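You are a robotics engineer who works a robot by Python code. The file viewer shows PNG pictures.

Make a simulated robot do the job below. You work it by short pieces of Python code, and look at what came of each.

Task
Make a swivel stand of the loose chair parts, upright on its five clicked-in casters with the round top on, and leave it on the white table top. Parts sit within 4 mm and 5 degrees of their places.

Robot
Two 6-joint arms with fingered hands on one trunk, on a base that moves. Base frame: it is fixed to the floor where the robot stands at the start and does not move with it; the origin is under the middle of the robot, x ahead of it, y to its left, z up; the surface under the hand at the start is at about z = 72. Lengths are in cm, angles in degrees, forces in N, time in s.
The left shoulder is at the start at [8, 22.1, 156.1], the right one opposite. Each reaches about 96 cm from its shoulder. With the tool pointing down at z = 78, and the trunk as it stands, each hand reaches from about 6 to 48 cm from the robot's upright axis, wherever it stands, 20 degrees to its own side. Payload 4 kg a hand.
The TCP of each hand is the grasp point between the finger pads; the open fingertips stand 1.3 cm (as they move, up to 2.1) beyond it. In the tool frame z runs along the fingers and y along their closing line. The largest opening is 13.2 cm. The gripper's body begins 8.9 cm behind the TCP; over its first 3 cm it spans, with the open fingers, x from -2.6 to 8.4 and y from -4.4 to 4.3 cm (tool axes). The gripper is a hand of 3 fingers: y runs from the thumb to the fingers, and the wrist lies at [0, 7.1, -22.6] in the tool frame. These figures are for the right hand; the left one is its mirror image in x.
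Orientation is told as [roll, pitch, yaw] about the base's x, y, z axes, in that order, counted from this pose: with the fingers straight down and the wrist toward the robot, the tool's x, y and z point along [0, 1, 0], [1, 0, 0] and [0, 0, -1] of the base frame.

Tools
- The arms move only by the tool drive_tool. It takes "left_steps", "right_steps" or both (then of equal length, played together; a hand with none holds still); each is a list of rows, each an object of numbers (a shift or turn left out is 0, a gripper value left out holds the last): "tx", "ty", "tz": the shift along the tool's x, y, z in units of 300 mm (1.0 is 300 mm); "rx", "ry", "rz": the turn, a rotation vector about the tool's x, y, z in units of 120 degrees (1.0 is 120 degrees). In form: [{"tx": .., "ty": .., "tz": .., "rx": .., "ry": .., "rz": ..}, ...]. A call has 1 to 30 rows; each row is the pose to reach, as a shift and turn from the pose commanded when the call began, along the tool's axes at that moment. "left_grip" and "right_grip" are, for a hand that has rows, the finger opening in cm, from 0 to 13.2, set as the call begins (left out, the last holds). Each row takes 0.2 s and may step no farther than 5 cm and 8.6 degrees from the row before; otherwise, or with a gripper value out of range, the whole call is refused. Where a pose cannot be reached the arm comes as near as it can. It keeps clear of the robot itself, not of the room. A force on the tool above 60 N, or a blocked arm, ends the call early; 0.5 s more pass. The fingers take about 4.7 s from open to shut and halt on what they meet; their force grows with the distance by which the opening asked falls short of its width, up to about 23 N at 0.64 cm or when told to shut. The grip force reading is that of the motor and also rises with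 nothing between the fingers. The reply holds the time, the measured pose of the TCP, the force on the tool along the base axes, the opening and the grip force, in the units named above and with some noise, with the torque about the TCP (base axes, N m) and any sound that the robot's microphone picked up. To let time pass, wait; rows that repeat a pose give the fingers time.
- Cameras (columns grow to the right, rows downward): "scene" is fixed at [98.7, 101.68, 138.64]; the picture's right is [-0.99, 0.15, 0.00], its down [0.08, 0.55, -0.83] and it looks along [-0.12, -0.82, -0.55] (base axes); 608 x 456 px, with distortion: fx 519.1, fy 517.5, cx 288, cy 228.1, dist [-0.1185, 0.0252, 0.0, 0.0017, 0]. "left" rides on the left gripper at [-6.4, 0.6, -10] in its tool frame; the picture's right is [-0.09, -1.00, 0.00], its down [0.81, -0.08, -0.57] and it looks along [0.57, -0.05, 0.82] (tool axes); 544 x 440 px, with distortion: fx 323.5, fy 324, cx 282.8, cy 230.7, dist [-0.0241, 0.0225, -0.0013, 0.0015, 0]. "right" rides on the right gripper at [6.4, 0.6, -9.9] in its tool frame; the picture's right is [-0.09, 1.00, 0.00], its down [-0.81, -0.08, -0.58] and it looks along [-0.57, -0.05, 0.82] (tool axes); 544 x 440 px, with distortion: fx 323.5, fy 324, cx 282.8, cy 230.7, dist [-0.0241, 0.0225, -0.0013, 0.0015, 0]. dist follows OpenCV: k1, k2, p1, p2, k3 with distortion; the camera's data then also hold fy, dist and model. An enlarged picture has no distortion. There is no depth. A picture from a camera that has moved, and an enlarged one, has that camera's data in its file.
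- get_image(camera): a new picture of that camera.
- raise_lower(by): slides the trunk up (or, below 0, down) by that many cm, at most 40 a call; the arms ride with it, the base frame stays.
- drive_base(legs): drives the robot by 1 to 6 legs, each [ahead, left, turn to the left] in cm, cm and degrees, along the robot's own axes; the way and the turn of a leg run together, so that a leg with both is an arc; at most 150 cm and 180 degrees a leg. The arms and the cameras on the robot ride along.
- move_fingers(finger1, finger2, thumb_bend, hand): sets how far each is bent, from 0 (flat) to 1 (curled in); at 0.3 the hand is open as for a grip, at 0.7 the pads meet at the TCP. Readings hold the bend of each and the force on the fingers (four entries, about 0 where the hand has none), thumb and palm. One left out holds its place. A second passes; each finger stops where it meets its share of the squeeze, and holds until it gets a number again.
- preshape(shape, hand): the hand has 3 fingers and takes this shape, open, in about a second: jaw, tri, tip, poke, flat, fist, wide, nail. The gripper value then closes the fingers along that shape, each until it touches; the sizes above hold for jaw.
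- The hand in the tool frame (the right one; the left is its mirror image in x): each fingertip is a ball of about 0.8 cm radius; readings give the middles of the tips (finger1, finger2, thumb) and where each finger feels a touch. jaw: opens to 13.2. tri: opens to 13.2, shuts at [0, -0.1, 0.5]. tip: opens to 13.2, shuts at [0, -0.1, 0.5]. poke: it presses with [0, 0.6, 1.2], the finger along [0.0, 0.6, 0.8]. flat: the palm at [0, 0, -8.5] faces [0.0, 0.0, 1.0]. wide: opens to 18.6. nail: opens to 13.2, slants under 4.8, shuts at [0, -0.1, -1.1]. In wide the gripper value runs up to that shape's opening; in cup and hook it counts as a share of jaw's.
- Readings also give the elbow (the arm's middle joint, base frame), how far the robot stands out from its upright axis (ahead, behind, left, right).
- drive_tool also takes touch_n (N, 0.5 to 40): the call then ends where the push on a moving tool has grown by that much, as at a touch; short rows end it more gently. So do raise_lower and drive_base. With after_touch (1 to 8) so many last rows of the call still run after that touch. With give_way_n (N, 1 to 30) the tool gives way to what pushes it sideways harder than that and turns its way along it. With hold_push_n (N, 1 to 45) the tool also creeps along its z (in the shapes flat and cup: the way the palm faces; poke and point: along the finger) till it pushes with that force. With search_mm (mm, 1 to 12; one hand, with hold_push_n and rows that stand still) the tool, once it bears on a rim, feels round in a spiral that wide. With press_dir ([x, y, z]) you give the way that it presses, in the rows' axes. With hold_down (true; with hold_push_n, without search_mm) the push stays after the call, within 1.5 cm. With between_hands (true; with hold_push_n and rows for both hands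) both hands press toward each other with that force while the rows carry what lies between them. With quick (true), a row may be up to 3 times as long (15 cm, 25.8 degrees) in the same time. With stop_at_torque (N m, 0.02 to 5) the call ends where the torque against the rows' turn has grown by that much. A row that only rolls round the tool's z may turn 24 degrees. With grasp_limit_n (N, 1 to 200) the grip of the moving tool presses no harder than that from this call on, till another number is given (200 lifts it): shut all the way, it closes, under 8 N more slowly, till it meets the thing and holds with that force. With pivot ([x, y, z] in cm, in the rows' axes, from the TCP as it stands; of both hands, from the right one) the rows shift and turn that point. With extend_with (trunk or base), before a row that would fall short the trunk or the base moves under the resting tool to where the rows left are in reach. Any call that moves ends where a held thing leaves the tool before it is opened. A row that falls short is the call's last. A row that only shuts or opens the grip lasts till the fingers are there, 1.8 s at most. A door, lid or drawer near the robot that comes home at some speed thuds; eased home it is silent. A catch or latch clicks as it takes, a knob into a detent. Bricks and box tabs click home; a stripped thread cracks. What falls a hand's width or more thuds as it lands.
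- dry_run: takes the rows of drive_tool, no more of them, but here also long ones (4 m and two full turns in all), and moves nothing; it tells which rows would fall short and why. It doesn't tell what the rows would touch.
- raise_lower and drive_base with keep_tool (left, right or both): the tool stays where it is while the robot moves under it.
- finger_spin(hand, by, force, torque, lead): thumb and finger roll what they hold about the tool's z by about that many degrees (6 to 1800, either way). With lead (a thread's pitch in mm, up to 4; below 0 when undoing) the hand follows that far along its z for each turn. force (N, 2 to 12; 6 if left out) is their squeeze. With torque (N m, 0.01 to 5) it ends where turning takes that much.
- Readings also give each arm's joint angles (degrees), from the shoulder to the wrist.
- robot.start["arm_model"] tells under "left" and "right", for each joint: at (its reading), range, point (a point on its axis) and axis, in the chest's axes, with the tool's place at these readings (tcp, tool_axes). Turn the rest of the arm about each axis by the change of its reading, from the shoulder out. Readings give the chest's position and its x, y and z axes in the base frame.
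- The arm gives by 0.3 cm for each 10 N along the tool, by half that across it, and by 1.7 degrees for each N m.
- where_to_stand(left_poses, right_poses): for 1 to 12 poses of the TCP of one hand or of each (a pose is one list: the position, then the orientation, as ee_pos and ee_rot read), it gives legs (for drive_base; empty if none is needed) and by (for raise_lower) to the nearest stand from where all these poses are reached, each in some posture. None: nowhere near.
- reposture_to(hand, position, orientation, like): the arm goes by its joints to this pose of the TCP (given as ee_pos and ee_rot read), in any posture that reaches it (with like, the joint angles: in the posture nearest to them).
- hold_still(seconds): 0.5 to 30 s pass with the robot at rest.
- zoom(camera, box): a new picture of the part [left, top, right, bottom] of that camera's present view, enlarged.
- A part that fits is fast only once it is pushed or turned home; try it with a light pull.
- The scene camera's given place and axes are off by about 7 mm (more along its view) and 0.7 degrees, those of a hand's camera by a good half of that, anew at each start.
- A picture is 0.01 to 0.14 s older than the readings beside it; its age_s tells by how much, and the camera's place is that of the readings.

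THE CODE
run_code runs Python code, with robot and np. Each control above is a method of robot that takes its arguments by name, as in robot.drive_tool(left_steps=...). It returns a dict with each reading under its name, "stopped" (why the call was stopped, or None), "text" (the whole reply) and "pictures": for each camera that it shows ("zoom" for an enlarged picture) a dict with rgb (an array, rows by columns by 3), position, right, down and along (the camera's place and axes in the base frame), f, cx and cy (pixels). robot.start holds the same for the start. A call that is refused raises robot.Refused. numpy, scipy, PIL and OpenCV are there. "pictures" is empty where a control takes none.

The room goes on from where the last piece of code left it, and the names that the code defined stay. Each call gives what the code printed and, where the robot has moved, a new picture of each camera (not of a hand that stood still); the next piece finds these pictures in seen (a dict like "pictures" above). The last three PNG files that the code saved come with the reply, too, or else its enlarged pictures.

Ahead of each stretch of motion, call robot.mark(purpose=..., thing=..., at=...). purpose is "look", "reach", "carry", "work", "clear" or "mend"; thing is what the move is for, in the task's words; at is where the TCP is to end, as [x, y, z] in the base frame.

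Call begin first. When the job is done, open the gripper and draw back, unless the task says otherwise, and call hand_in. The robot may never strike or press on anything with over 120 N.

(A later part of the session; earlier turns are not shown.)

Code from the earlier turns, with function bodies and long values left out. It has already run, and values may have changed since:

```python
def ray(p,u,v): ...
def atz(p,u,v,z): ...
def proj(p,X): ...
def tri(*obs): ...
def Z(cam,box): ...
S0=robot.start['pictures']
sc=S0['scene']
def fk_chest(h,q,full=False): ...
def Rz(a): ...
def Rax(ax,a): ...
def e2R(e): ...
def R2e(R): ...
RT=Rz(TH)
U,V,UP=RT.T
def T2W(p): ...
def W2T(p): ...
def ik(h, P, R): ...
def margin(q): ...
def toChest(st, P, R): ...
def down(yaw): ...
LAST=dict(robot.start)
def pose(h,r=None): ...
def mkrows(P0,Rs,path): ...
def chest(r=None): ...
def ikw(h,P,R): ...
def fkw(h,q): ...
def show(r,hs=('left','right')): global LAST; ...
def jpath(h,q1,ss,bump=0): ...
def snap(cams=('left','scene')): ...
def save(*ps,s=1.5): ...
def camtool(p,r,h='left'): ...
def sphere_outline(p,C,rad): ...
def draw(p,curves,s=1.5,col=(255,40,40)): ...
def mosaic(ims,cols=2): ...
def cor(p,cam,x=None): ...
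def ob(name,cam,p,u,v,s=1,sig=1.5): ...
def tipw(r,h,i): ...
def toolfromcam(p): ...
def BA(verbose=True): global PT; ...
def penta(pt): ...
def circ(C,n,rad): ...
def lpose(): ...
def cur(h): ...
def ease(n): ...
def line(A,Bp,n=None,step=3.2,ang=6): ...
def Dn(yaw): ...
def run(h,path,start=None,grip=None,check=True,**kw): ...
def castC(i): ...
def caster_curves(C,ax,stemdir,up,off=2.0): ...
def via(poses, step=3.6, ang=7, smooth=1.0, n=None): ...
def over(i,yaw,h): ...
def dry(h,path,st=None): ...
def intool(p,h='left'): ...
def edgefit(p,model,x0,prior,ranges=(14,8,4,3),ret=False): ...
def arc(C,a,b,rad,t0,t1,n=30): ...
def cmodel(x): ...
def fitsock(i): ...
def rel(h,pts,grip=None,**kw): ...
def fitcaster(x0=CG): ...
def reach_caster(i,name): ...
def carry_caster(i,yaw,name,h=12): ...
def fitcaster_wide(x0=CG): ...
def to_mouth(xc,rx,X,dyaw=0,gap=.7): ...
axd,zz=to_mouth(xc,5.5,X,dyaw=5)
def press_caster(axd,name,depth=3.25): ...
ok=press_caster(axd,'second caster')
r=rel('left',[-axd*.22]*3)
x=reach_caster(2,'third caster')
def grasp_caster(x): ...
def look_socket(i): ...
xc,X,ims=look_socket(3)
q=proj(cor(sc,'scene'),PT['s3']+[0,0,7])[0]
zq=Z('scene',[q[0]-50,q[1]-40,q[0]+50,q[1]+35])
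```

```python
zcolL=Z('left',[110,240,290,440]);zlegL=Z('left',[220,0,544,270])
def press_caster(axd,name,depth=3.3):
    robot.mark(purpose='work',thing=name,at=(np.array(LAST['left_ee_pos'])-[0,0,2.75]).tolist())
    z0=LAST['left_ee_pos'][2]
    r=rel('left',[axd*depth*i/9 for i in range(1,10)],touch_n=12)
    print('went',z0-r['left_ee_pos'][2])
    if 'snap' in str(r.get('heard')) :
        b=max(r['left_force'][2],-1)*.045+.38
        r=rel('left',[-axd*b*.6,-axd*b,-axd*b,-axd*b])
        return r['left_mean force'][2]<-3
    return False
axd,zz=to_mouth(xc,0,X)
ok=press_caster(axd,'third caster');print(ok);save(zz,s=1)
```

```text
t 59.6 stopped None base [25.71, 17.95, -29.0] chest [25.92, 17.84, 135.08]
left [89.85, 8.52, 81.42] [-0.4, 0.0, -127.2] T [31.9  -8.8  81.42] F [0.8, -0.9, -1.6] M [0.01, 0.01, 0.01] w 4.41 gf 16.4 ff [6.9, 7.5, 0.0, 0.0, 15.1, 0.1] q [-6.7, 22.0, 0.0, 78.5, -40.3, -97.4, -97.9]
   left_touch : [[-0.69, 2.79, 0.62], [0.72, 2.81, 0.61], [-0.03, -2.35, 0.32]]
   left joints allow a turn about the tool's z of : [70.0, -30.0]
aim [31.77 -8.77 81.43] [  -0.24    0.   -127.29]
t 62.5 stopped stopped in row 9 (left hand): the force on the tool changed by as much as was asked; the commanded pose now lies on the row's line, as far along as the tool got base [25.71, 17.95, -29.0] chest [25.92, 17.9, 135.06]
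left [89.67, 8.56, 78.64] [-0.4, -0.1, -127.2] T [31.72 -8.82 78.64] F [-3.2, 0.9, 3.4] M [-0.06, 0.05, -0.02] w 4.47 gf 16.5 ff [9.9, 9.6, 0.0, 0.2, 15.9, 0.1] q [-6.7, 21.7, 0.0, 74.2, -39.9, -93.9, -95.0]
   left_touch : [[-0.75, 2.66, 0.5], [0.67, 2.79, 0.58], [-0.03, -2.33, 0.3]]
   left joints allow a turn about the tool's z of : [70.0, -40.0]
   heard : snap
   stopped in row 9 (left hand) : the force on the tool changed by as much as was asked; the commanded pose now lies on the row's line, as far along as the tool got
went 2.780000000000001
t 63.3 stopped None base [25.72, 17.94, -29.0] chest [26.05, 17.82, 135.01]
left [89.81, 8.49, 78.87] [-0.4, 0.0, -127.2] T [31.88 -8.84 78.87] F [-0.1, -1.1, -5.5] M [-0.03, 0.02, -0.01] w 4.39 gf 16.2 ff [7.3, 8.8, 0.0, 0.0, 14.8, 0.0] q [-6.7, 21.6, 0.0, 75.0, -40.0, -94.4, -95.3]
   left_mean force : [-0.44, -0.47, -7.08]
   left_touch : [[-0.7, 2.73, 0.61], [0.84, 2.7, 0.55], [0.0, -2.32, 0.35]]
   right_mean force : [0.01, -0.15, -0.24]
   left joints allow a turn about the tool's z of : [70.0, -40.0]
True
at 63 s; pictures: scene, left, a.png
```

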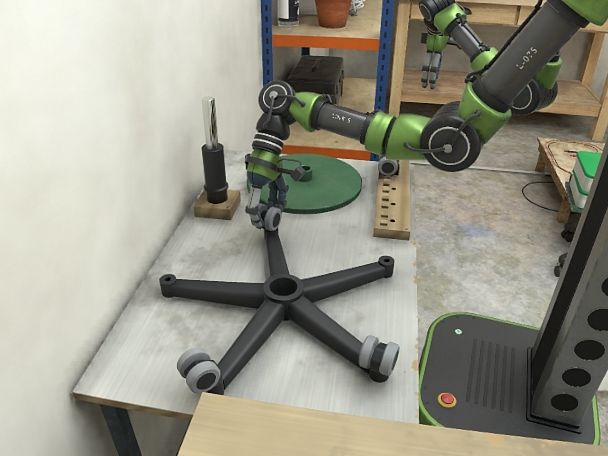

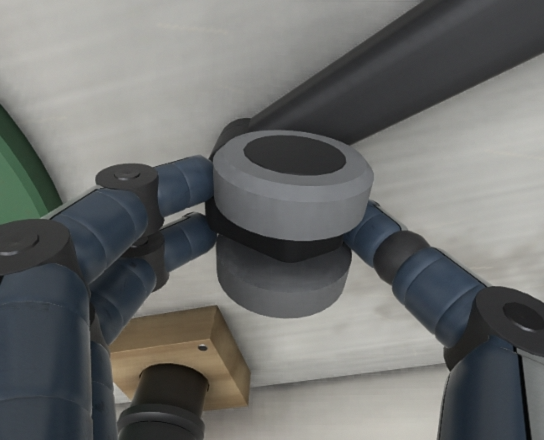

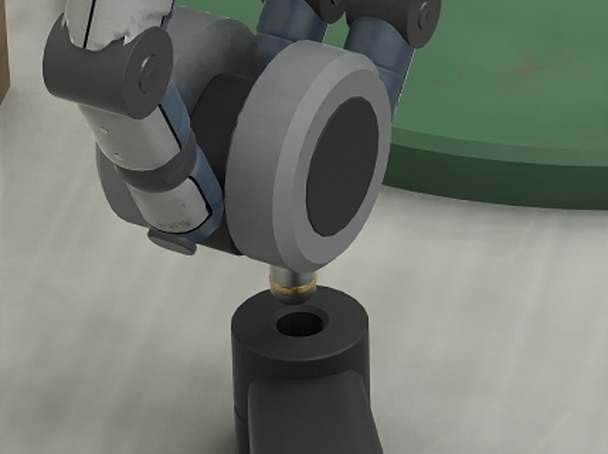

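```python
zcolL2=Z('left',[100,290,280,436])
x=reach_caster(3,'fourth caster')
grasp_caster(x);carry_caster(4,-108,'fourth caster');xc,X,ims=look_socket(4)
q=proj(cor(sc,'scene'),PT['s4']+[0,0,7])[0];zq=Z('scene',[q[0]-50,q[1]-40,q[0]+50,q[1]+35])
save(mosaic(ims+[zq]),s=1)
```

```text
t 67.8 stopped None base [25.71, 17.95, -29.0] chest [25.94, 17.83, 134.98]
left [55.76, -13.8, 83.01] [0.1, 0.2, 160.9] T [  6.94 -41.01  83.01] F [0.1, 0.0, -0.2] M [0.01, -0.01, 0.0] w 6.87 gf 0.0 ff [0.0, 0.1, 0.1, 0.0, 0.0, 0.1] q [-53.9, 11.5, 0.0, 95.9, -35.4, -87.5, -120.8]
   left joints allow a turn about the tool's z of : [50.0, -40.0]
caster in tool [-0.25 -0.32  5.28 -0.33 -0.03] expected [ 0.07 -0.1   5.34] err 0.29273526291188134
[  0.12   0.16 160.82]
t 69.0 stopped None base [25.71, 17.95, -29.0] chest [25.94, 17.83, 134.98]
left [55.8, -13.63, 77.7] [0.1, 0.2, 160.9] T [  6.92 -40.83  77.7 ] F [0.0, 0.2, 0.4] M [0.03, 0.03, 0.02] w 6.87 gf 0.0 ff [0.0, 0.1, 0.1, 0.1, 0.0, 0.0] q [-53.7, 10.2, 0.0, 88.6, -35.9, -80.5, -115.9]
   left joints allow a turn about the tool's z of : [50.0, -60.0]
caster in tool [ 0.01 -0.32 -0.1  -0.04 -0.01] expected [-0.07 -0.2  -0.1 ] err 0.2413401019554559
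t 70.9 stopped None base [25.71, 17.95, -29.0] chest [25.93, 17.83, 134.98]
left [55.77, -13.64, 77.72] [0.1, 0.1, 160.9] T [  6.9  -40.85  77.72] F [-1.1, -0.2, -0.4] M [0.01, 0.06, 0.01] w 4.41 gf 16.2 ff [6.7, 8.9, 0.1, 0.0, 13.8, 0.0] q [-53.7, 10.2, 0.0, 88.6, -35.8, -80.5, -115.9]
   left_mean force : [-0.35, 0.09, -0.04]
   left_touch : [[-0.84, 2.5, 0.49], [0.93, 2.77, 0.58], [-0.02, -2.36, 0.25]]
   right_mean force : [-0.01, 0.05, 0.01]
   left joints allow a turn about the tool's z of : [50.0, -60.0]
[[-1.19, 2.87, 0.51], [1.25, 3.18, 0.57], [0.03, -2.85, 0.3]]
caster in tool [ 0.01 -0.26 -0.17 -0.6  -0.74] expected [ 0.01 -0.32 -0.1 ] err 0.25202961807791924
t 74.7 stopped None base [25.71, 17.95, -29.0] chest [25.9, 17.77, 134.99]
left [68.42, 24.46, 87.53] [-0.1, 0.0, -126.8] T [ 6.45 -0.71 87.53] F [-0.1, 0.0, -1.0] M [-0.02, -0.02, -0.01] w 4.35 gf 15.9 ff [6.7, 8.3, 0.0, 0.0, 13.7, 0.0] q [-6.1, -16.7, 0.0, 133.4, -42.9, -109.2, -108.9]
   left_touch : [[-0.82, 2.48, 0.52], [0.86, 2.74, 0.61], [0.0, -2.29, 0.32]]
   left joints allow a turn about the tool's z of : [60.0, -10.0]
[(np.float64(0.23863721601243149), array([ 0.01, -0.3 , -0.14, -1.59, -0.84])), (np.float64(0.23976562594821108), array([ 0.01, -0.3 , -0.14, -1.59, -0.84])), (np.float64(0.24346560196672395), array([ 0.01, -0.3 , -0.14, -1.59, -0.84]))]
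socket [67.52 23.09 75.36] vs [67.57 23.18 75.36] err 0.574996455399396 tool [ 0.35  1.52 12.13]
tile 608 454
at 75 s; pictures: scene, left, a.png
```

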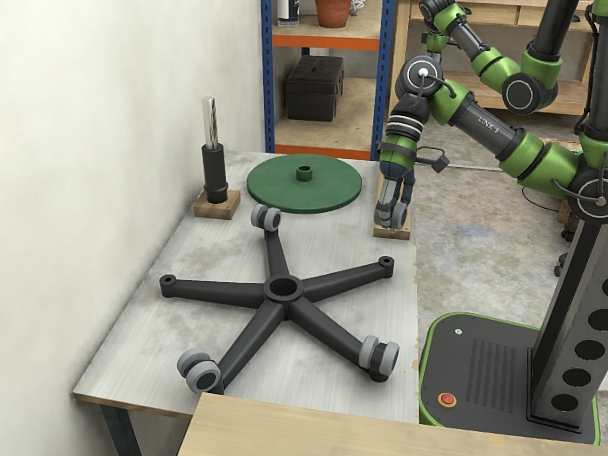

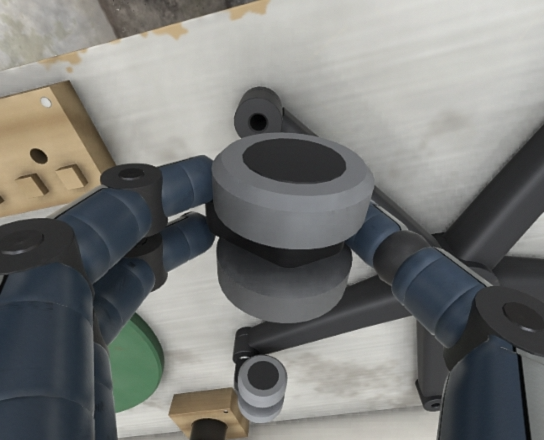

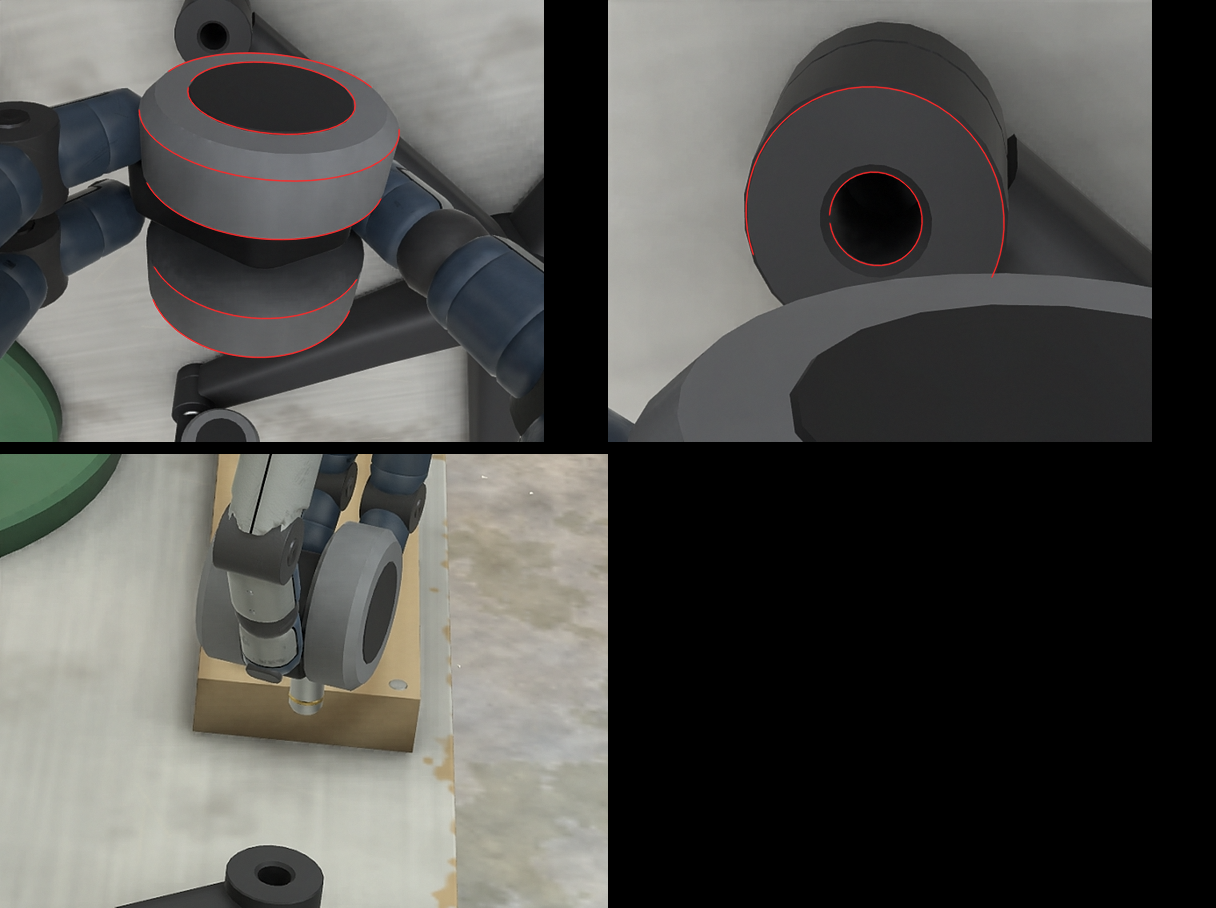

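```python
axd,zz=to_mouth(xc,0,X)
save(draw(cor(zz,'scene'),[np.array([PT['s4'],PT['s4']+[0,0,3]]),circ(PT['s4'],UP,.68),circ(PT['s4']+[0,0,1.2],UP,.56)]),s=1)
```

```text
t 76.2 stopped None base [25.71, 17.95, -29.0] chest [25.89, 17.79, 134.99]
left [68.74, 24.52, 81.2] [2.0, -0.1, -126.7] T [ 6.74 -0.55 81.2 ] F [0.2, 0.4, -0.9] M [-0.01, 0.0, 0.02] w 4.35 gf 16.0 ff [6.8, 8.2, 0.1, 0.0, 13.7, 0.1] q [-5.1, -20.3, 0.0, 125.4, -40.4, -98.5, -100.3]
   left_touch : [[-0.8, 2.5, 0.54], [0.9, 2.68, 0.63], [0.0, -2.28, 0.29]]
   left joints allow a turn about the tool's z of : [60.0, -20.0]
aim [ 6.47 -0.59 81.37] [   1.59    0.01 -126.89]
at 76 s; pictures: scene, left, a.png
```

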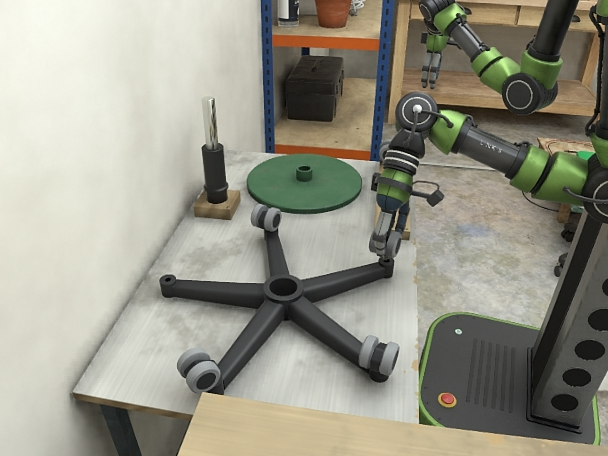

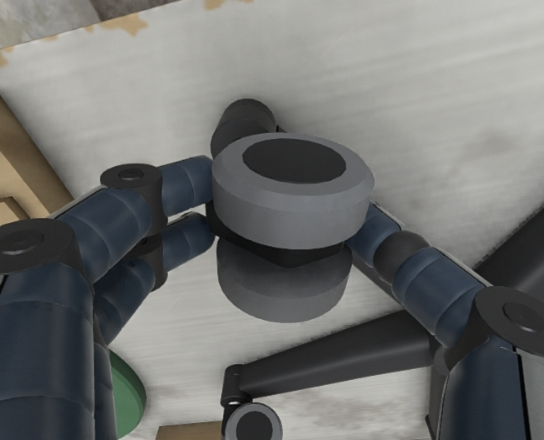

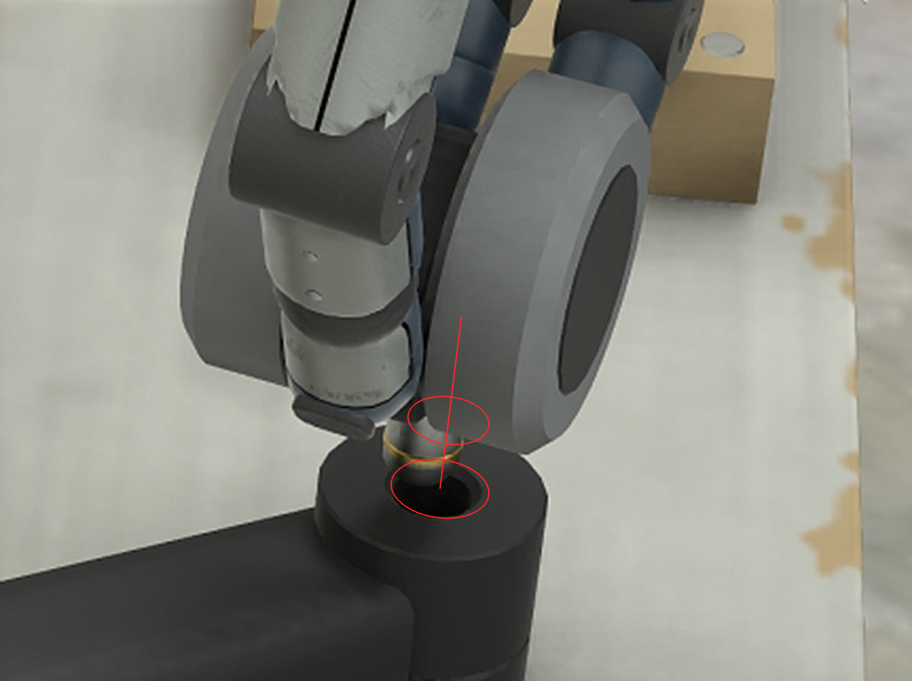

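```python
def press_caster(axd,name,depth=3.3,side=np.zeros(3)):
    robot.mark(purpose='work',thing=name,at=(np.array(LAST['left_ee_pos'])-[0,0,depth-.5]).tolist())
    z0=LAST['left_ee_pos'][2];s_=pose('left')[1].T@side
    r=rel('left',[s_+axd*.1]+[s_+axd*depth*i/9 for i in range(1,10)],touch_n=12)
    print('went',z0-r['left_ee_pos'][2])
    if 'snap' in str(r.get('heard')) :
        b=max(r['left_force'][2],-1)*.045+.38
        r=rel('left',[-axd*b*.6,-axd*b,-axd*b,-axd*b])
        return r['left_mean force'][2]<-3
    return False
ok=press_caster(axd,'fourth caster',3.1,-.2*U);print(ok)
if ok: x=reach_caster(4,'fifth caster')
```

```text
t 79.3 stopped stopped in row 10 (left hand): the force on the tool changed by as much as was asked; the commanded pose now lies on the row's line, as far along as the tool got base [25.71, 17.95, -29.0] chest [25.81, 17.81, 135.12]
left [68.66, 24.44, 78.66] [1.7, -0.1, -126.7] T [ 6.69 -0.65 78.66] F [-2.2, -1.9, 3.0] M [-0.09, 0.04, -0.03] w 4.31 gf 16.7 ff [9.8, 10.8, 0.0, 0.0, 13.7, 0.1] q [-5.5, -20.7, 0.0, 121.3, -40.1, -95.5, -97.2]
   left_touch : [[-0.87, 2.53, 0.37], [0.92, 2.76, 0.49], [0.03, -2.23, 0.14]]
   left joints allow a turn about the tool's z of : [60.0, -30.0]
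   heard : snap
   stopped in row 10 (left hand) : the force on the tool changed by as much as was asked; the commanded pose now lies on the row's line, as far along as the tool got
went 2.5400000000000063
t 80.3 stopped None base [25.72, 17.95, -29.0] chest [25.92, 17.84, 135.05]
left [68.53, 24.66, 78.82] [1.7, 0.0, -126.8] T [ 6.49 -0.48 78.82] F [-1.4, 0.6, -8.5] M [-0.04, 0.02, -0.08] w 4.31 gf 16.4 ff [8.6, 8.3, 0.0, 0.1, 13.7, 0.1] q [-5.6, -20.8, 0.0, 121.8, -40.2, -95.8, -97.5]
   left_mean force : [-0.74, -0.94, -7.62]
   left_touch : [[-0.87, 2.47, 0.56], [0.86, 2.71, 0.62], [0.03, -2.3, 0.23]]
   right_mean force : [0.25, 0.11, 0.1]
   left joints allow a turn about the tool's z of : [60.0, -30.0]
True
t 84.7 stopped None base [25.71, 17.95, -29.0] chest [25.87, 17.78, 135.08]
left [53.28, -20.92, 82.64] [0.0, 0.2, 160.8] T [  6.91 -48.54  82.64] F [-0.5, -0.5, 0.2] M [0.04, 0.01, 0.01] w 6.9 gf 0.0 ff [0.0, 0.0, 0.0, 0.0, 0.1, 0.0] q [-57.6, 22.0, 0.0, 80.3, -36.8, -85.4, -115.0]
   left joints allow a turn about the tool's z of : [50.0, -50.0]
caster in tool [-0.36 -0.33  4.84 -0.15 -0.16] expected [ 0.01 -0.13  4.95] err 0.2747595035121044
[ -0.05   0.21 160.73]
at 85 s; pictures: scene, left, a.png
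```

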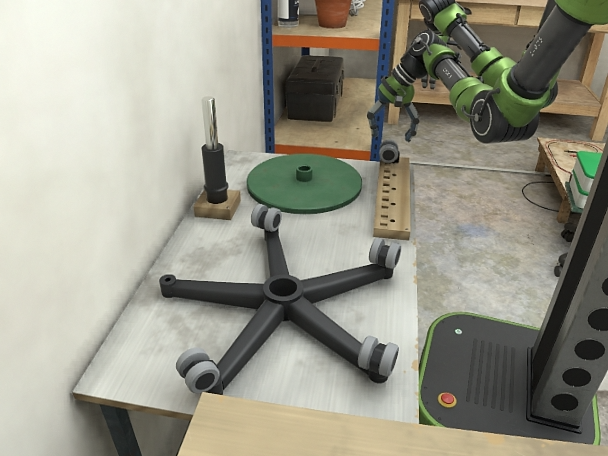

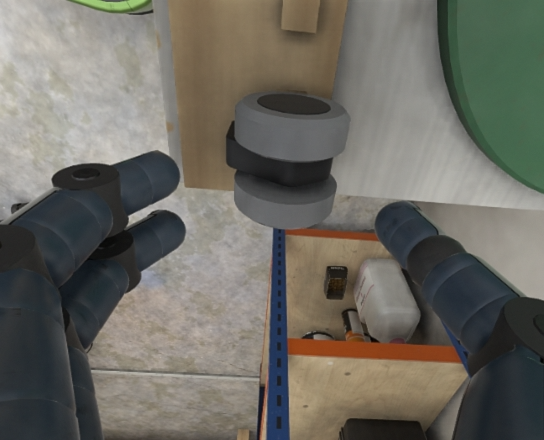

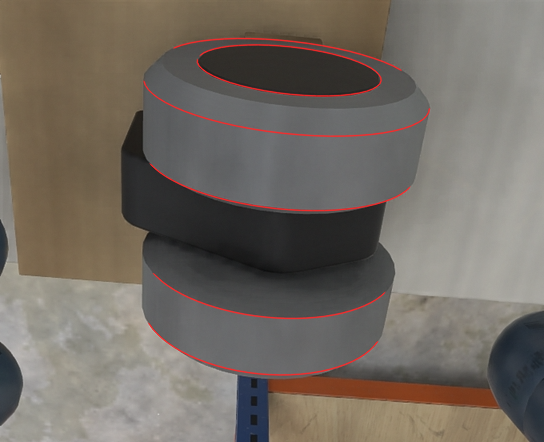

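```python
ex,ey,ez=np.eye(3)
def starR(az,tilt): return Rz(az)@Rax([0,-1,0],tilt)   # columns e1 (held leg), e2, e3 (caster side), table frame
RA=np.array([-ex,ey,-ez]).T;RB=np.eye(3)
def track(h,st,poses,br=0):
    out=[];q=None
    for P,R in poses:
        s=ik(h,*toChest(st,P,R))
        if not s: return None
        if q is None: q=s[br]
        else:
            c_=[q+((a-q+180)%360-180) for a in s];q=min(c_,key=lambda a:np.abs(a-q).sum())
        out.append(q)
    return np.array(out)
def mm(Q): return -99 if Q is None else min(margin(q) for q in Q)
def Apath():
    o=[]
    for t in np.linspace(0,90,10):
        Rs=starR(72+18*(t/90)**2,t);o.append((np.array([28-2*t/90,22.5-5*np.sin(np.radians(2*t)),72+31.9*np.sin(np.radians(t))+2.4*np.cos(np.radians(t))]),Rs@RA))
    o.append((np.array([26,28,107]),starR(90,94)@RA));o.append((np.array([26,31,104]),starR(90,94)@RA));o.append((np.array([22,16,104]),starR(80,94)@RA));return o
def Bpath():
    o=[(np.array([26,40,110]),starR(90,94)@RB)]
    for t in np.linspace(94,180,10):
        o.append((np.array([26,31+40*np.cos(np.radians(t)),72+38*np.sin(np.radians(t))-7.5*np.cos(np.radians(t))]),starR(90,t)@RB))
    return o
def side(az,al,flip=0,h='right'):
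    # approach azimuth az, pitched down by al, camera up; flip rolls about the horizontal approach direction
    a=Rz(az)@ex;z_=a*np.cos(np.radians(al))-ez*np.sin(np.radians(al));x_=(ez*np.cos(np.radians(al))+a*np.sin(np.radians(al)))*(1 if h=='right' else -1)
    return Rax(a,flip)@np.array([x_,np.cross(z_,x_),z_]).T
for st in [(-30,-4,0,135),(-30,-4,0,128),(-30,-2,0,124),(-27,-4,0,130),(-30,-6,8,128),(-32,0,0,122)]:
    print(st)
    Q=track('left',st,[(np.array([47.7,12.4,z_]),down(-120)) for z_ in (88,78)]);print(' S0',mm(Q))
    Q=track('right',st,Apath());print(' A',mm(Q),None if Q is None else Q[[0,5,-2]].round())
    Q=track('left',st,Bpath()[::-1]);print(' B',mm(Q),None if Q is None else Q[[0,5,-2]].round())
    Q=track('right',st,[(np.array(p),side(az,35)) for p,az in [((46.9,-22,94),10),((46.9,-22,108),10),((26,8,110),45),((26,8,97),45)]]);print(' col',mm(Q),None if Q is None else Q.round())
```

```text
(-30, -4, 0, 135)
 S0 -99
 A -99 None
 B 0.6305755956468317 [[ -33.   18.    0.   81.  -23.  -65. -144.]
 [   4.   16.    0.  117.   38.  -84. -152.]
 [  38.   25.    0.   86.   86.  -89. -161.]]
 col 20.086816090056985 [[  7.  24.   0.  80.  57. -73.  50.]
 [  7.  31.   0.  94.  53. -84.  67.]
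 [-22.  21.   0. 115.  58. -95.  73.]
 [-22.  11.   0. 104.  58. -84.  56.]]
(-30, -4, 0, 128)
 S0 -99
 A -99 None
 B 10.682150166237477 [[ -33.   19.    0.   90.  -21.  -75. -148.]
 [   4.   23.    0.  120.   37.  -93. -145.]
 [  38.   29.    0.   92.   86.  -90. -151.]]
 col 14.599135288352883 [[   7.   26.    0.   88.   54.  -79.   59.]
 [   7.   36.    0.   97.   53.  -90.   74.]
 [ -22.   28.    0.  117.   59. -100.   82.]
 [ -22.   15.    0.  110.   57.  -90.   65.]]
(-30, -2, 0, 124)
 S0 -99
 A 7.217555525079348 [[ -48.   52.    0.   32.  -39.  -70. -105.]
 [ -34.   25.    0.  108.   -4.  -73. -115.]
 [ -38.   26.    0.   88.   30.  -23. -115.]]
 B 17.88833970490211 [[ -35.   23.    0.   92.  -22.  -81. -148.]
 [   1.   28.    0.  122.   36.  -97. -141.]
 [  36.   31.    0.   98.   85.  -89. -144.]]
 col 10.350233912870081 [[   9.   29.    0.   91.   55.  -83.   62.]
 [   9.   41.    0.   97.   54.  -94.   77.]
 [ -19.   33.    0.  119.   62. -105.   87.]
 [ -19.   18.    0.  115.   59.  -95.   70.]]
(-27, -4, 0, 130)
 S0 5.130721164666333
 A -99 None
 B 10.697541311791753 [[ -35.   15.    0.   93.  -23.  -75. -146.]
 [   4.   17.    0.  125.   38.  -92. -146.]
 [  40.   25.    0.   96.   87.  -92. -152.]]
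 col 15.587246722486242 [[  7.  21.   0.  93.  55. -79.  58.]
 [  7.  31.   0. 103.  53. -90.  74.]
 [-23.  23.   0. 122.  57. -99.  82.]
 [-23.  10.   0. 114.  56. -88.  64.]]
(-30, -6, 8, 128)
 S0 -99
 A -99 None
 B 5.833418882948877 [[ -38.   22.    0.   86.  -20.  -73. -150.]
 [  -3.   26.    0.  114.   38.  -91. -148.]
 [  29.   34.    0.   84.   86.  -89. -154.]]
 col 14.524261437944233 [[  14.   22.    0.   95.   54.  -80.   61.]
 [  14.   33.    0.  104.   53.  -92.   77.]
 [ -16.   26.    0.  122.   57. -100.   84.]
 [ -16.   12.    0.  115.   56.  -89.   67.]]
(-32, 0, 0, 122)
 S0 -99
 A 13.702881915571126 [[ -46.   50.    0.   39.  -37.  -73. -110.]
 [ -31.   28.    0.  108.   -1.  -75. -118.]
 [ -35.   28.    0.   88.   34.  -27. -117.]]
 B 18.05846609596901 [[ -35.   28.    0.   88.  -22.  -82. -148.]
 [  -2.   32.    0.  118.   33.  -97. -139.]
 [  33.   33.    0.   97.   83.  -87. -142.]]
 col 8.455584344065528 [[  10.   34.    0.   87.   56.  -85.   62.]
 [  10.   45.    0.   92.   56.  -94.   76.]
 [ -16.   36.    0.  117.   65. -107.   87.]
 [ -16.   21.    0.  113.   61.  -98.   70.]]
at 85 s; pictures: none, as the robot has not moved
```

```python
def arm_spheres(h,st,q,hand=False):
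    P,T,pts,axs=fk_chest(h,q,True);Rc=Rz(st[2]);c=np.array([st[0],st[1],st[3]]);o=[]
    for s in np.linspace(.2,.85,5): o.append((*(pts[1]+(pts[3]-pts[1])*s),5.8))
    for s in (-2.5,2.5): o.append((*(pts[3]+axs[3]*s),6.0));o.append((*(pts[5]+axs[5]*s),5.0))
    for s in np.linspace(0,.9,7): o.append((*(pts[4]+(pts[5]-pts[4])*s),4.6))
    o.append((*(pts[3]+pts[4])/2,5.5));o.append((*pts[6],4.2))
    o=np.array(o);o[:,:3]=o[:,:3]@Rc.T+c;return o
SS=[(0,0,2.4,4.4)]
for i in range(5):
    d=Rz(72*i)@ex
    SS+=[(*(d*r_+[0,0,2]),2.3) for r_ in (6,9,12,15,18,20.5,22.6)]+[(*(d*22.6+[0,0,6.6]),4.8)]
SS=np.array(SS)
def star_at(C,Rs): o=SS.copy();o[:,:3]=o[:,:3]@Rs.T+C;return o
def clr(A,Bs): return (np.linalg.norm(A[:,None,:3]-Bs[None,:,:3],axis=2)-A[:,None,3]-Bs[None,:,3]).min()
def boxclr(A,lo,hi): return (np.linalg.norm(np.maximum(np.maximum(np.array(lo)-A[:,:3],A[:,:3]-np.array(hi)),0),axis=1)-A[:,3]).min()
def roomclr(A): return min(boxclr(A,(-130,38,76),(31,110,80)),boxclr(A,(-.5,-54,69),(54,37.5,74.5)),boxclr(A,(54,-200,0),(80,200,300)))
res=[];AP=Apath();BP=Bpath()[::-1]
for su in (-33,-31,-29,-27):
 for sv in (-8,-4,0,3):
  for hd in (-10,-5,0,5,10):
   for cz in (118,122,126,130,134):
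    st=(su,sv,hd,cz)
    m0=mm(track('left',st,[(np.array([47.7,12.4,z_]),down(-120)) for z_ in (78,)]))
    if mm(track('right',st,AP[:1]))<0: continue
    QA=track('right',st,AP);QB=track('left',st,BP)
    if mm(QA)<0 or mm(QB)<0: continue
    cA=min(clr(arm_spheres('right',st,q),star_at(P-R@RA.T@[12,0,2.4],R@RA.T)) for q,(P,R) in zip(QA[:-1],AP))
    cB=min(min(clr(arm_spheres('left',st,q),star_at(P-R@[18,0,1.2],R)),roomclr(arm_spheres('left',st,q))) for q,(P,R) in zip(QB[:-1],BP))
    res.append((*st,m0,mm(QA),mm(QB),cA,cB))
res=np.array(res)
g_=res[res[:,4]>0];print(g_[np.argsort(-g_[:,8])][:12].round(1));print(res[np.argsort(-res[:,8])][:12].round(1))
o_,d_=ray(cor(S0['left'],'left'),125,432);print('thing on other table',[W2T(o_+d_*(z_-o_[2])/d_[2]) for z_ in (80,83)])
```

```text
[[-27.    3.    0.  126.    5.6  24.5  20.    6.9   2.8]
 [-29.    3.   -5.  126.    6.5  18.3  19.6   8.    2.4]
 [-27.    3.   -5.  126.   19.3  25.1  16.9   7.8   2.1]
 [-31.    3.   -5.  122.    0.9  19.7  16.4   7.2   1.9]
 [-27.    3.    0.  122.   16.   20.4  14.9   3.8   1.9]
 [-29.    3.  -10.  126.   19.7   7.1  17.1   8.    1.6]
 [-29.    3.   -5.  122.   16.6  26.6  14.7   6.1   1.6]
 [-27.    3.  -10.  126.   28.6  16.8  13.4   8.    1.3]
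 [-27.    3.   -5.  122.   26.4  23.8  13.    5.    1.3]
 [-27.    0.    5.  122.    7.   19.3  15.5   3.4   1.2]
 [-31.    3.  -10.  122.   16.9   8.7  14.4   8.    1.2]
 [-27.    0.    0.  126.   11.8  23.   18.1   7.3   1.2]]
[[-33.    3.   10.  134.  -99.    8.8   2.9   8.    6.7]
 [-31.    3.   10.  134.  -99.   17.3   5.    8.    5.9]
 [-33.    3.   10.  130.  -99.   21.9   8.6   8.    5.8]
 [-33.    3.   10.  126.  -99.   26.9  13.9   7.8   5.4]
 [-31.    3.   10.  130.  -99.   28.   10.7   8.    5.1]
 [-29.    3.   10.  134.  -99.   23.8   6.9   8.    5. ]
 [-33.    3.    5.  130.  -99.   11.3  10.3   8.    4.9]
 [-31.    3.   10.  126.  -99.   23.9  16.    6.9   4.9]
 [-31.    3.    5.  134.  -99.    4.8   6.5   8.    4.9]
 [-33.    3.    5.  126.  -99.   22.4  15.6   8.    4.7]
 [-31.    0.   10.  134.  -99.    2.2   2.2   8.    4.6]
 [-33.    0.   10.  130.  -99.    9.9   5.6   8.    4.5]]
thing on other table [array([-5.46, 53.46, 80.  ]), array([-5.46, 45.57, 83.  ])]
at 85 s; pictures: none, as the robot has not moved
```

```python
grasp_caster(x)
st=cur('left');H=over(0,-120,22)
robot.mark(purpose='carry',thing='fifth caster',at=over(0,-120,3.15)[0].tolist())
path=via([st,(st[0]+[0,0,7],st[1]),(T2W([12,-36,89]),Dn(188)),(T2W([27,-8,94]),Dn(212)),H])
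run('left',path,st)
r=show(robot.raise_lower(by=-10))
xc,X,ims=look_socket(0)
q=proj(cor(sc,'scene'),PT['s0']+[0,0,7])[0];zq=Z('scene',[q[0]-50,q[1]-40,q[0]+50,q[1]+35])
save(mosaic(ims+[zq]),s=1)
```

```text
t 86.2 stopped None base [25.71, 17.95, -29.0] chest [25.88, 17.8, 135.08]
left [53.31, -20.81, 77.92] [0.1, 0.2, 160.8] T [  6.9  -48.43  77.92] F [1.1, -0.8, -0.6] M [-0.03, -0.01, 0.0] w 6.9 gf 0.1 ff [0.0, 0.0, 0.1, 0.1, 0.0, 0.0] q [-57.4, 21.4, 0.0, 73.2, -37.4, -79.1, -110.4]
   left joints allow a turn about the tool's z of : [50.0, -80.0]
caster in tool [-0.16 -0.29  0.08 -0.09 -0.13] expected [-0.07 -0.2  -0.1 ] err 0.23482212585979118
t 87.9 stopped None base [25.71, 17.95, -29.0] chest [25.87, 17.8, 135.08]
left [53.29, -20.81, 77.93] [0.1, 0.1, 160.8] T [  6.88 -48.44  77.93] F [0.0, -0.6, -0.5] M [-0.01, 0.05, -0.01] w 4.46 gf 16.0 ff [8.1, 6.3, 0.1, 0.0, 13.9, 0.0] q [-57.4, 21.5, 0.0, 73.2, -37.3, -79.2, -110.4]
   left_mean force : [0.2, -0.07, 0.09]
   left_touch : [[-0.78, 2.66, 0.58], [0.71, 2.55, 0.58], [0.03, -2.31, 0.27]]
   right_mean force : [0.05, -0.2, -0.13]
   left joints allow a turn about the tool's z of : [50.0, -80.0]
[[-1.21, 3.11, 0.55], [1.16, 2.87, 0.47], [0.06, -2.88, 0.22]]
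caster in tool [-0.19 -0.25  0.01  0.24  0.36] expected [-0.16 -0.29  0.08] err 0.23581939914915812
t 94.3 stopped None base [25.71, 17.95, -29.0] chest [26.03, 17.84, 135.11]
left [111.72, 23.57, 97.6] [0.0, 0.0, -139.1] T [47.68 12.55 97.6 ] F [0.8, 0.0, -0.7] M [0.0, -0.04, -0.02] w 4.42 gf 16.2 ff [7.5, 6.8, 0.0, 0.0, 14.0, 0.1] q [16.3, 48.3, 0.0, 60.4, -31.5, -83.3, -129.5]
   left_touch : [[-0.78, 2.68, 0.74], [0.78, 2.63, 0.64], [0.05, -2.31, 0.29]]
   left joints allow a turn about the tool's z of : [40.0, -50.0]
t 96.2 stopped None base [25.71, 17.95, -29.0] chest [26.03, 17.88, 125.09]
left [111.83, 23.5, 87.62] [0.0, 0.0, -139.1] T [47.81 12.52 87.62] F [0.1, 0.1, -0.6] M [-0.02, 0.01, 0.01] w 4.42 gf 15.6 ff [7.7, 6.9, 0.1, 0.0, 14.2, 0.0] q [16.3, 48.4, 0.0, 60.1, -31.5, -83.2, -129.4]
right [34.76, -41.56, 80.14] [-0.1, 0.3, 55.7] T [ -3.88 -74.09  80.14] F [-0.8, 0.7, 0.2] M [0.01, 0.02, -0.03] w 6.88 gf 0.0 ff [0.1, 0.0, 0.0, 0.0, 0.0, 0.0] q [32.1, -0.4, 0.0, 122.8, -35.6, -99.1, -130.1]
   left_touch : [[-0.86, 2.72, 0.66], [0.8, 2.6, 0.65], [-0.01, -2.32, 0.31]]
[(np.float64(0.24328068987561657), array([-0.2 , -0.24,  0.03,  1.17,  0.43])), (np.float64(0.24418900144716862), array([-0.2 , -0.24,  0.03,  1.18,  0.43])), (np.float64(0.24426521018208594), array([-0.2 , -0.24,  0.03,  1.17,  0.43]))]
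socket [110.4   22.24  75.35] vs [110.49  22.39  75.35] err 0.8584052218766259 tool [ 0.09  1.75 12.27]
tile 608 454
at 96 s; pictures: scene, right, left, a.png
```

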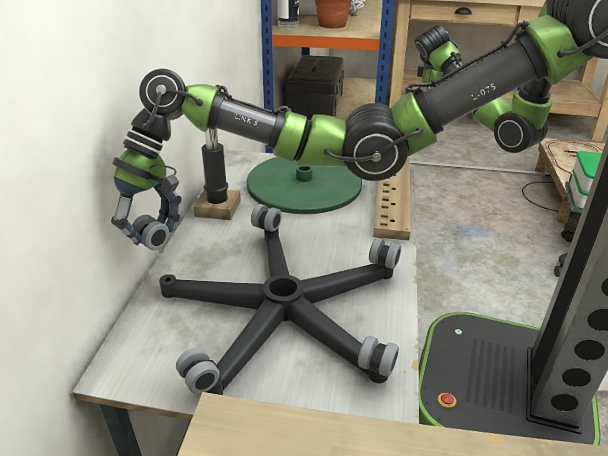

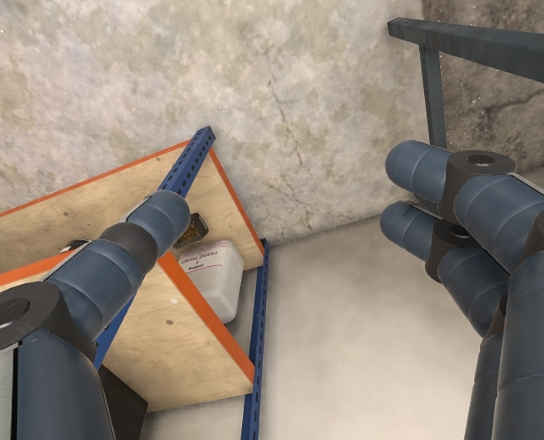

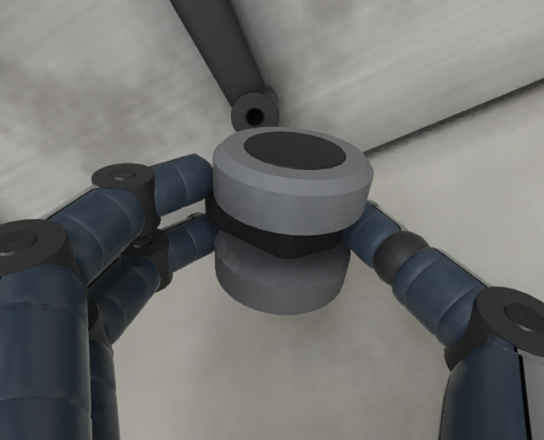

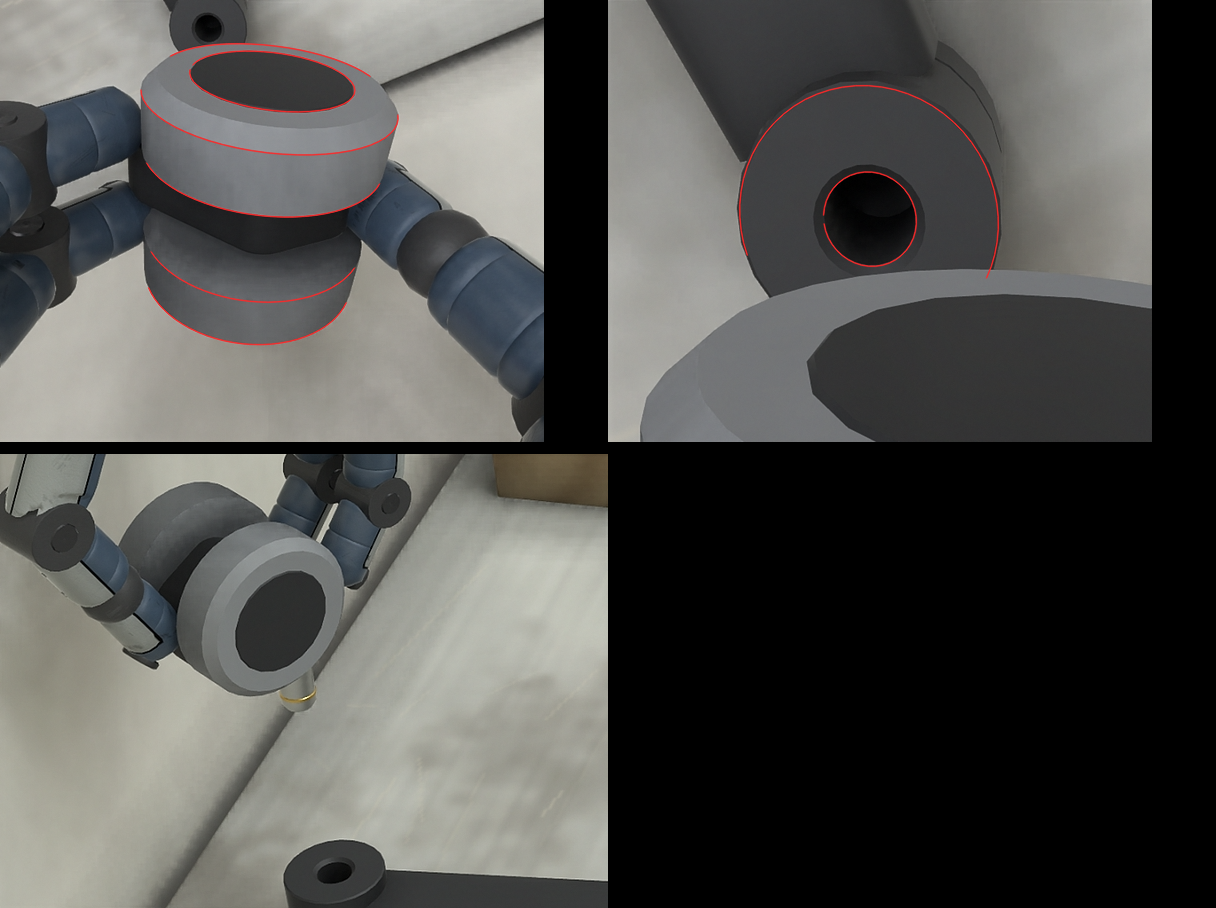

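```python
zleg0=Z('left',[140,0,320,146])
axd,zz=to_mouth(xc,0,X)
save(draw(cor(zz,'scene'),[np.array([PT['s0'],PT['s0']+[0,0,3]]),circ(PT['s0'],UP,.68),circ(PT['s0']+[0,0,1.2],UP,.56)]),s=1)
```

```text
t 97.6 stopped None base [25.71, 17.95, -29.0] chest [26.06, 17.87, 125.08]
left [111.94, 23.44, 81.51] [-1.0, 0.0, -138.9] T [47.93 12.5  81.51] F [0.0, -0.2, -0.6] M [-0.03, -0.01, -0.01] w 4.42 gf 16.5 ff [7.6, 6.8, 0.0, 0.0, 14.1, 0.0] q [16.1, 47.9, 0.0, 50.8, -33.1, -75.7, -124.4]
   left_touch : [[-0.88, 2.76, 0.65], [0.8, 2.58, 0.6], [-0.04, -2.21, 0.35]]
   left joints allow a turn about the tool's z of : [40.0, -30.0]
aim [47.89 12.36 81.52] [  -1.17    0.01 -138.96]
at 98 s; pictures: scene, left, a.png
```

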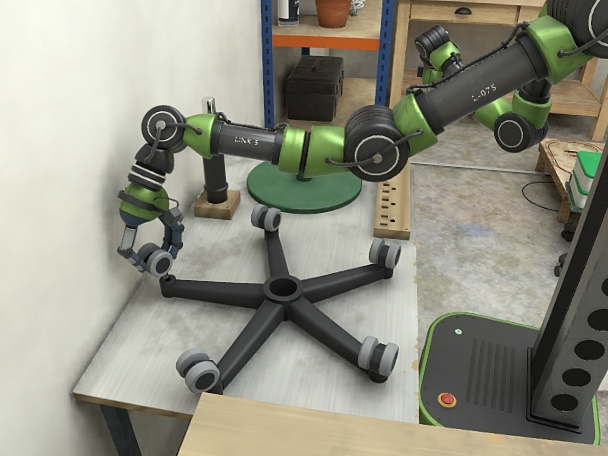

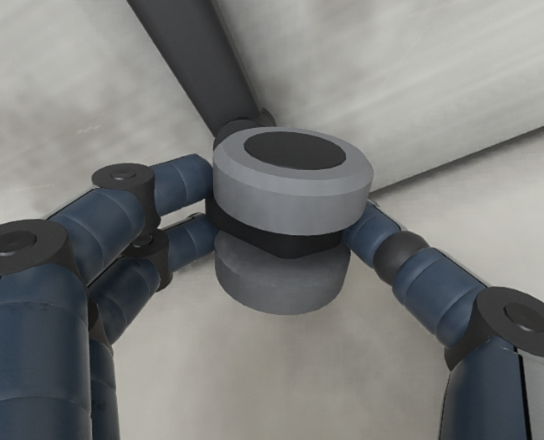

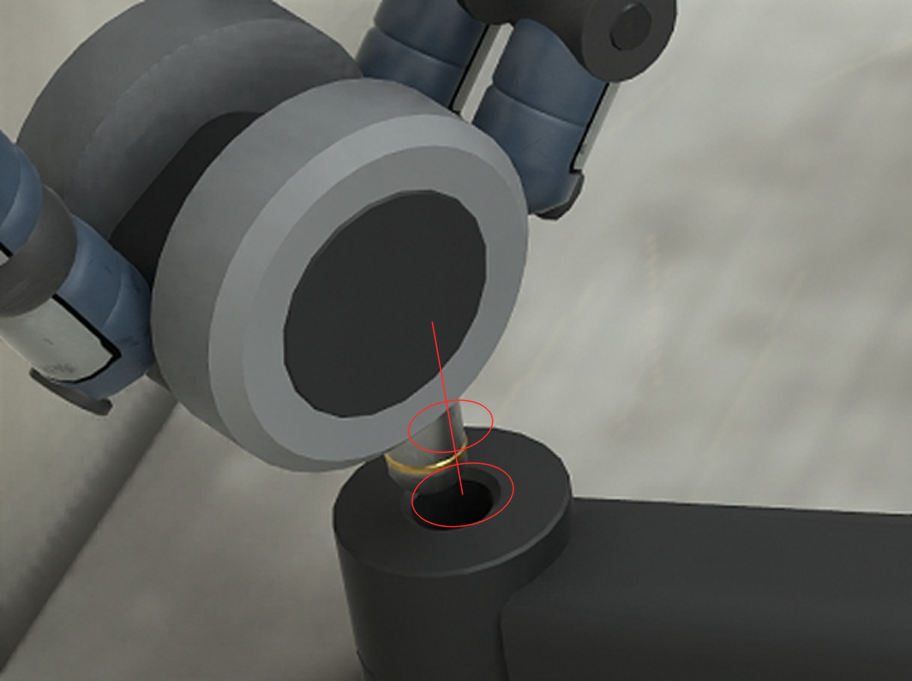

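```python
pz=cor(zz,'scene');dd=atz(pz,452/1.5,498/1.5,75.35)-atz(pz,427/1.5,448/1.5,75.35+1.08);dd[2]=0;print(RT.T@dd)
ok=press_caster(axd,'fifth caster',3.3,dd*.9);print(ok)
```

```text
[-0.09 -0.27  0.  ]
t 100.1 stopped None base [25.71, 17.95, -29.0] chest [25.77, 17.89, 125.17]
left [111.8, 23.31, 78.77] [-0.9, 0.2, -139.0] T [47.84 12.33 78.77] F [-3.9, 1.7, 10.1] M [-0.07, 0.06, -0.05] w 4.42 gf 15.5 ff [11.9, 8.0, 0.0, 0.0, 14.2, 0.1] q [15.9, 48.0, 0.0, 45.9, -34.0, -71.6, -121.4]
   left_touch : [[-0.85, 2.61, 0.53], [0.79, 2.55, 0.48], [0.01, -2.39, 0.29]]
   left joints allow a turn about the tool's z of : [40.0, -20.0]
   heard : snap
went 2.740000000000009
t 101.0 stopped None base [25.72, 17.95, -29.0] chest [26.17, 17.8, 124.99]
left [111.72, 23.37, 78.84] [-1.0, 0.0, -139.0] T [47.75 12.36 78.84] F [-1.4, 1.2, -1.0] M [-0.03, 0.03, 0.01] w 4.38 gf 16.3 ff [8.8, 7.7, 0.0, 0.0, 14.0, 0.0] q [15.9, 47.7, 0.0, 47.0, -33.7, -72.4, -122.0]
   left_mean force : [-0.87, 1.87, -0.92]
   left_touch : [[-0.79, 2.62, 0.58], [0.81, 2.52, 0.53], [-0.04, -2.47, 0.26]]
   right_mean force : [-0.01, -0.54, 0.14]
   left joints allow a turn about the tool's z of : [40.0, -30.0]
False
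at 101 s; pictures: scene, left
```

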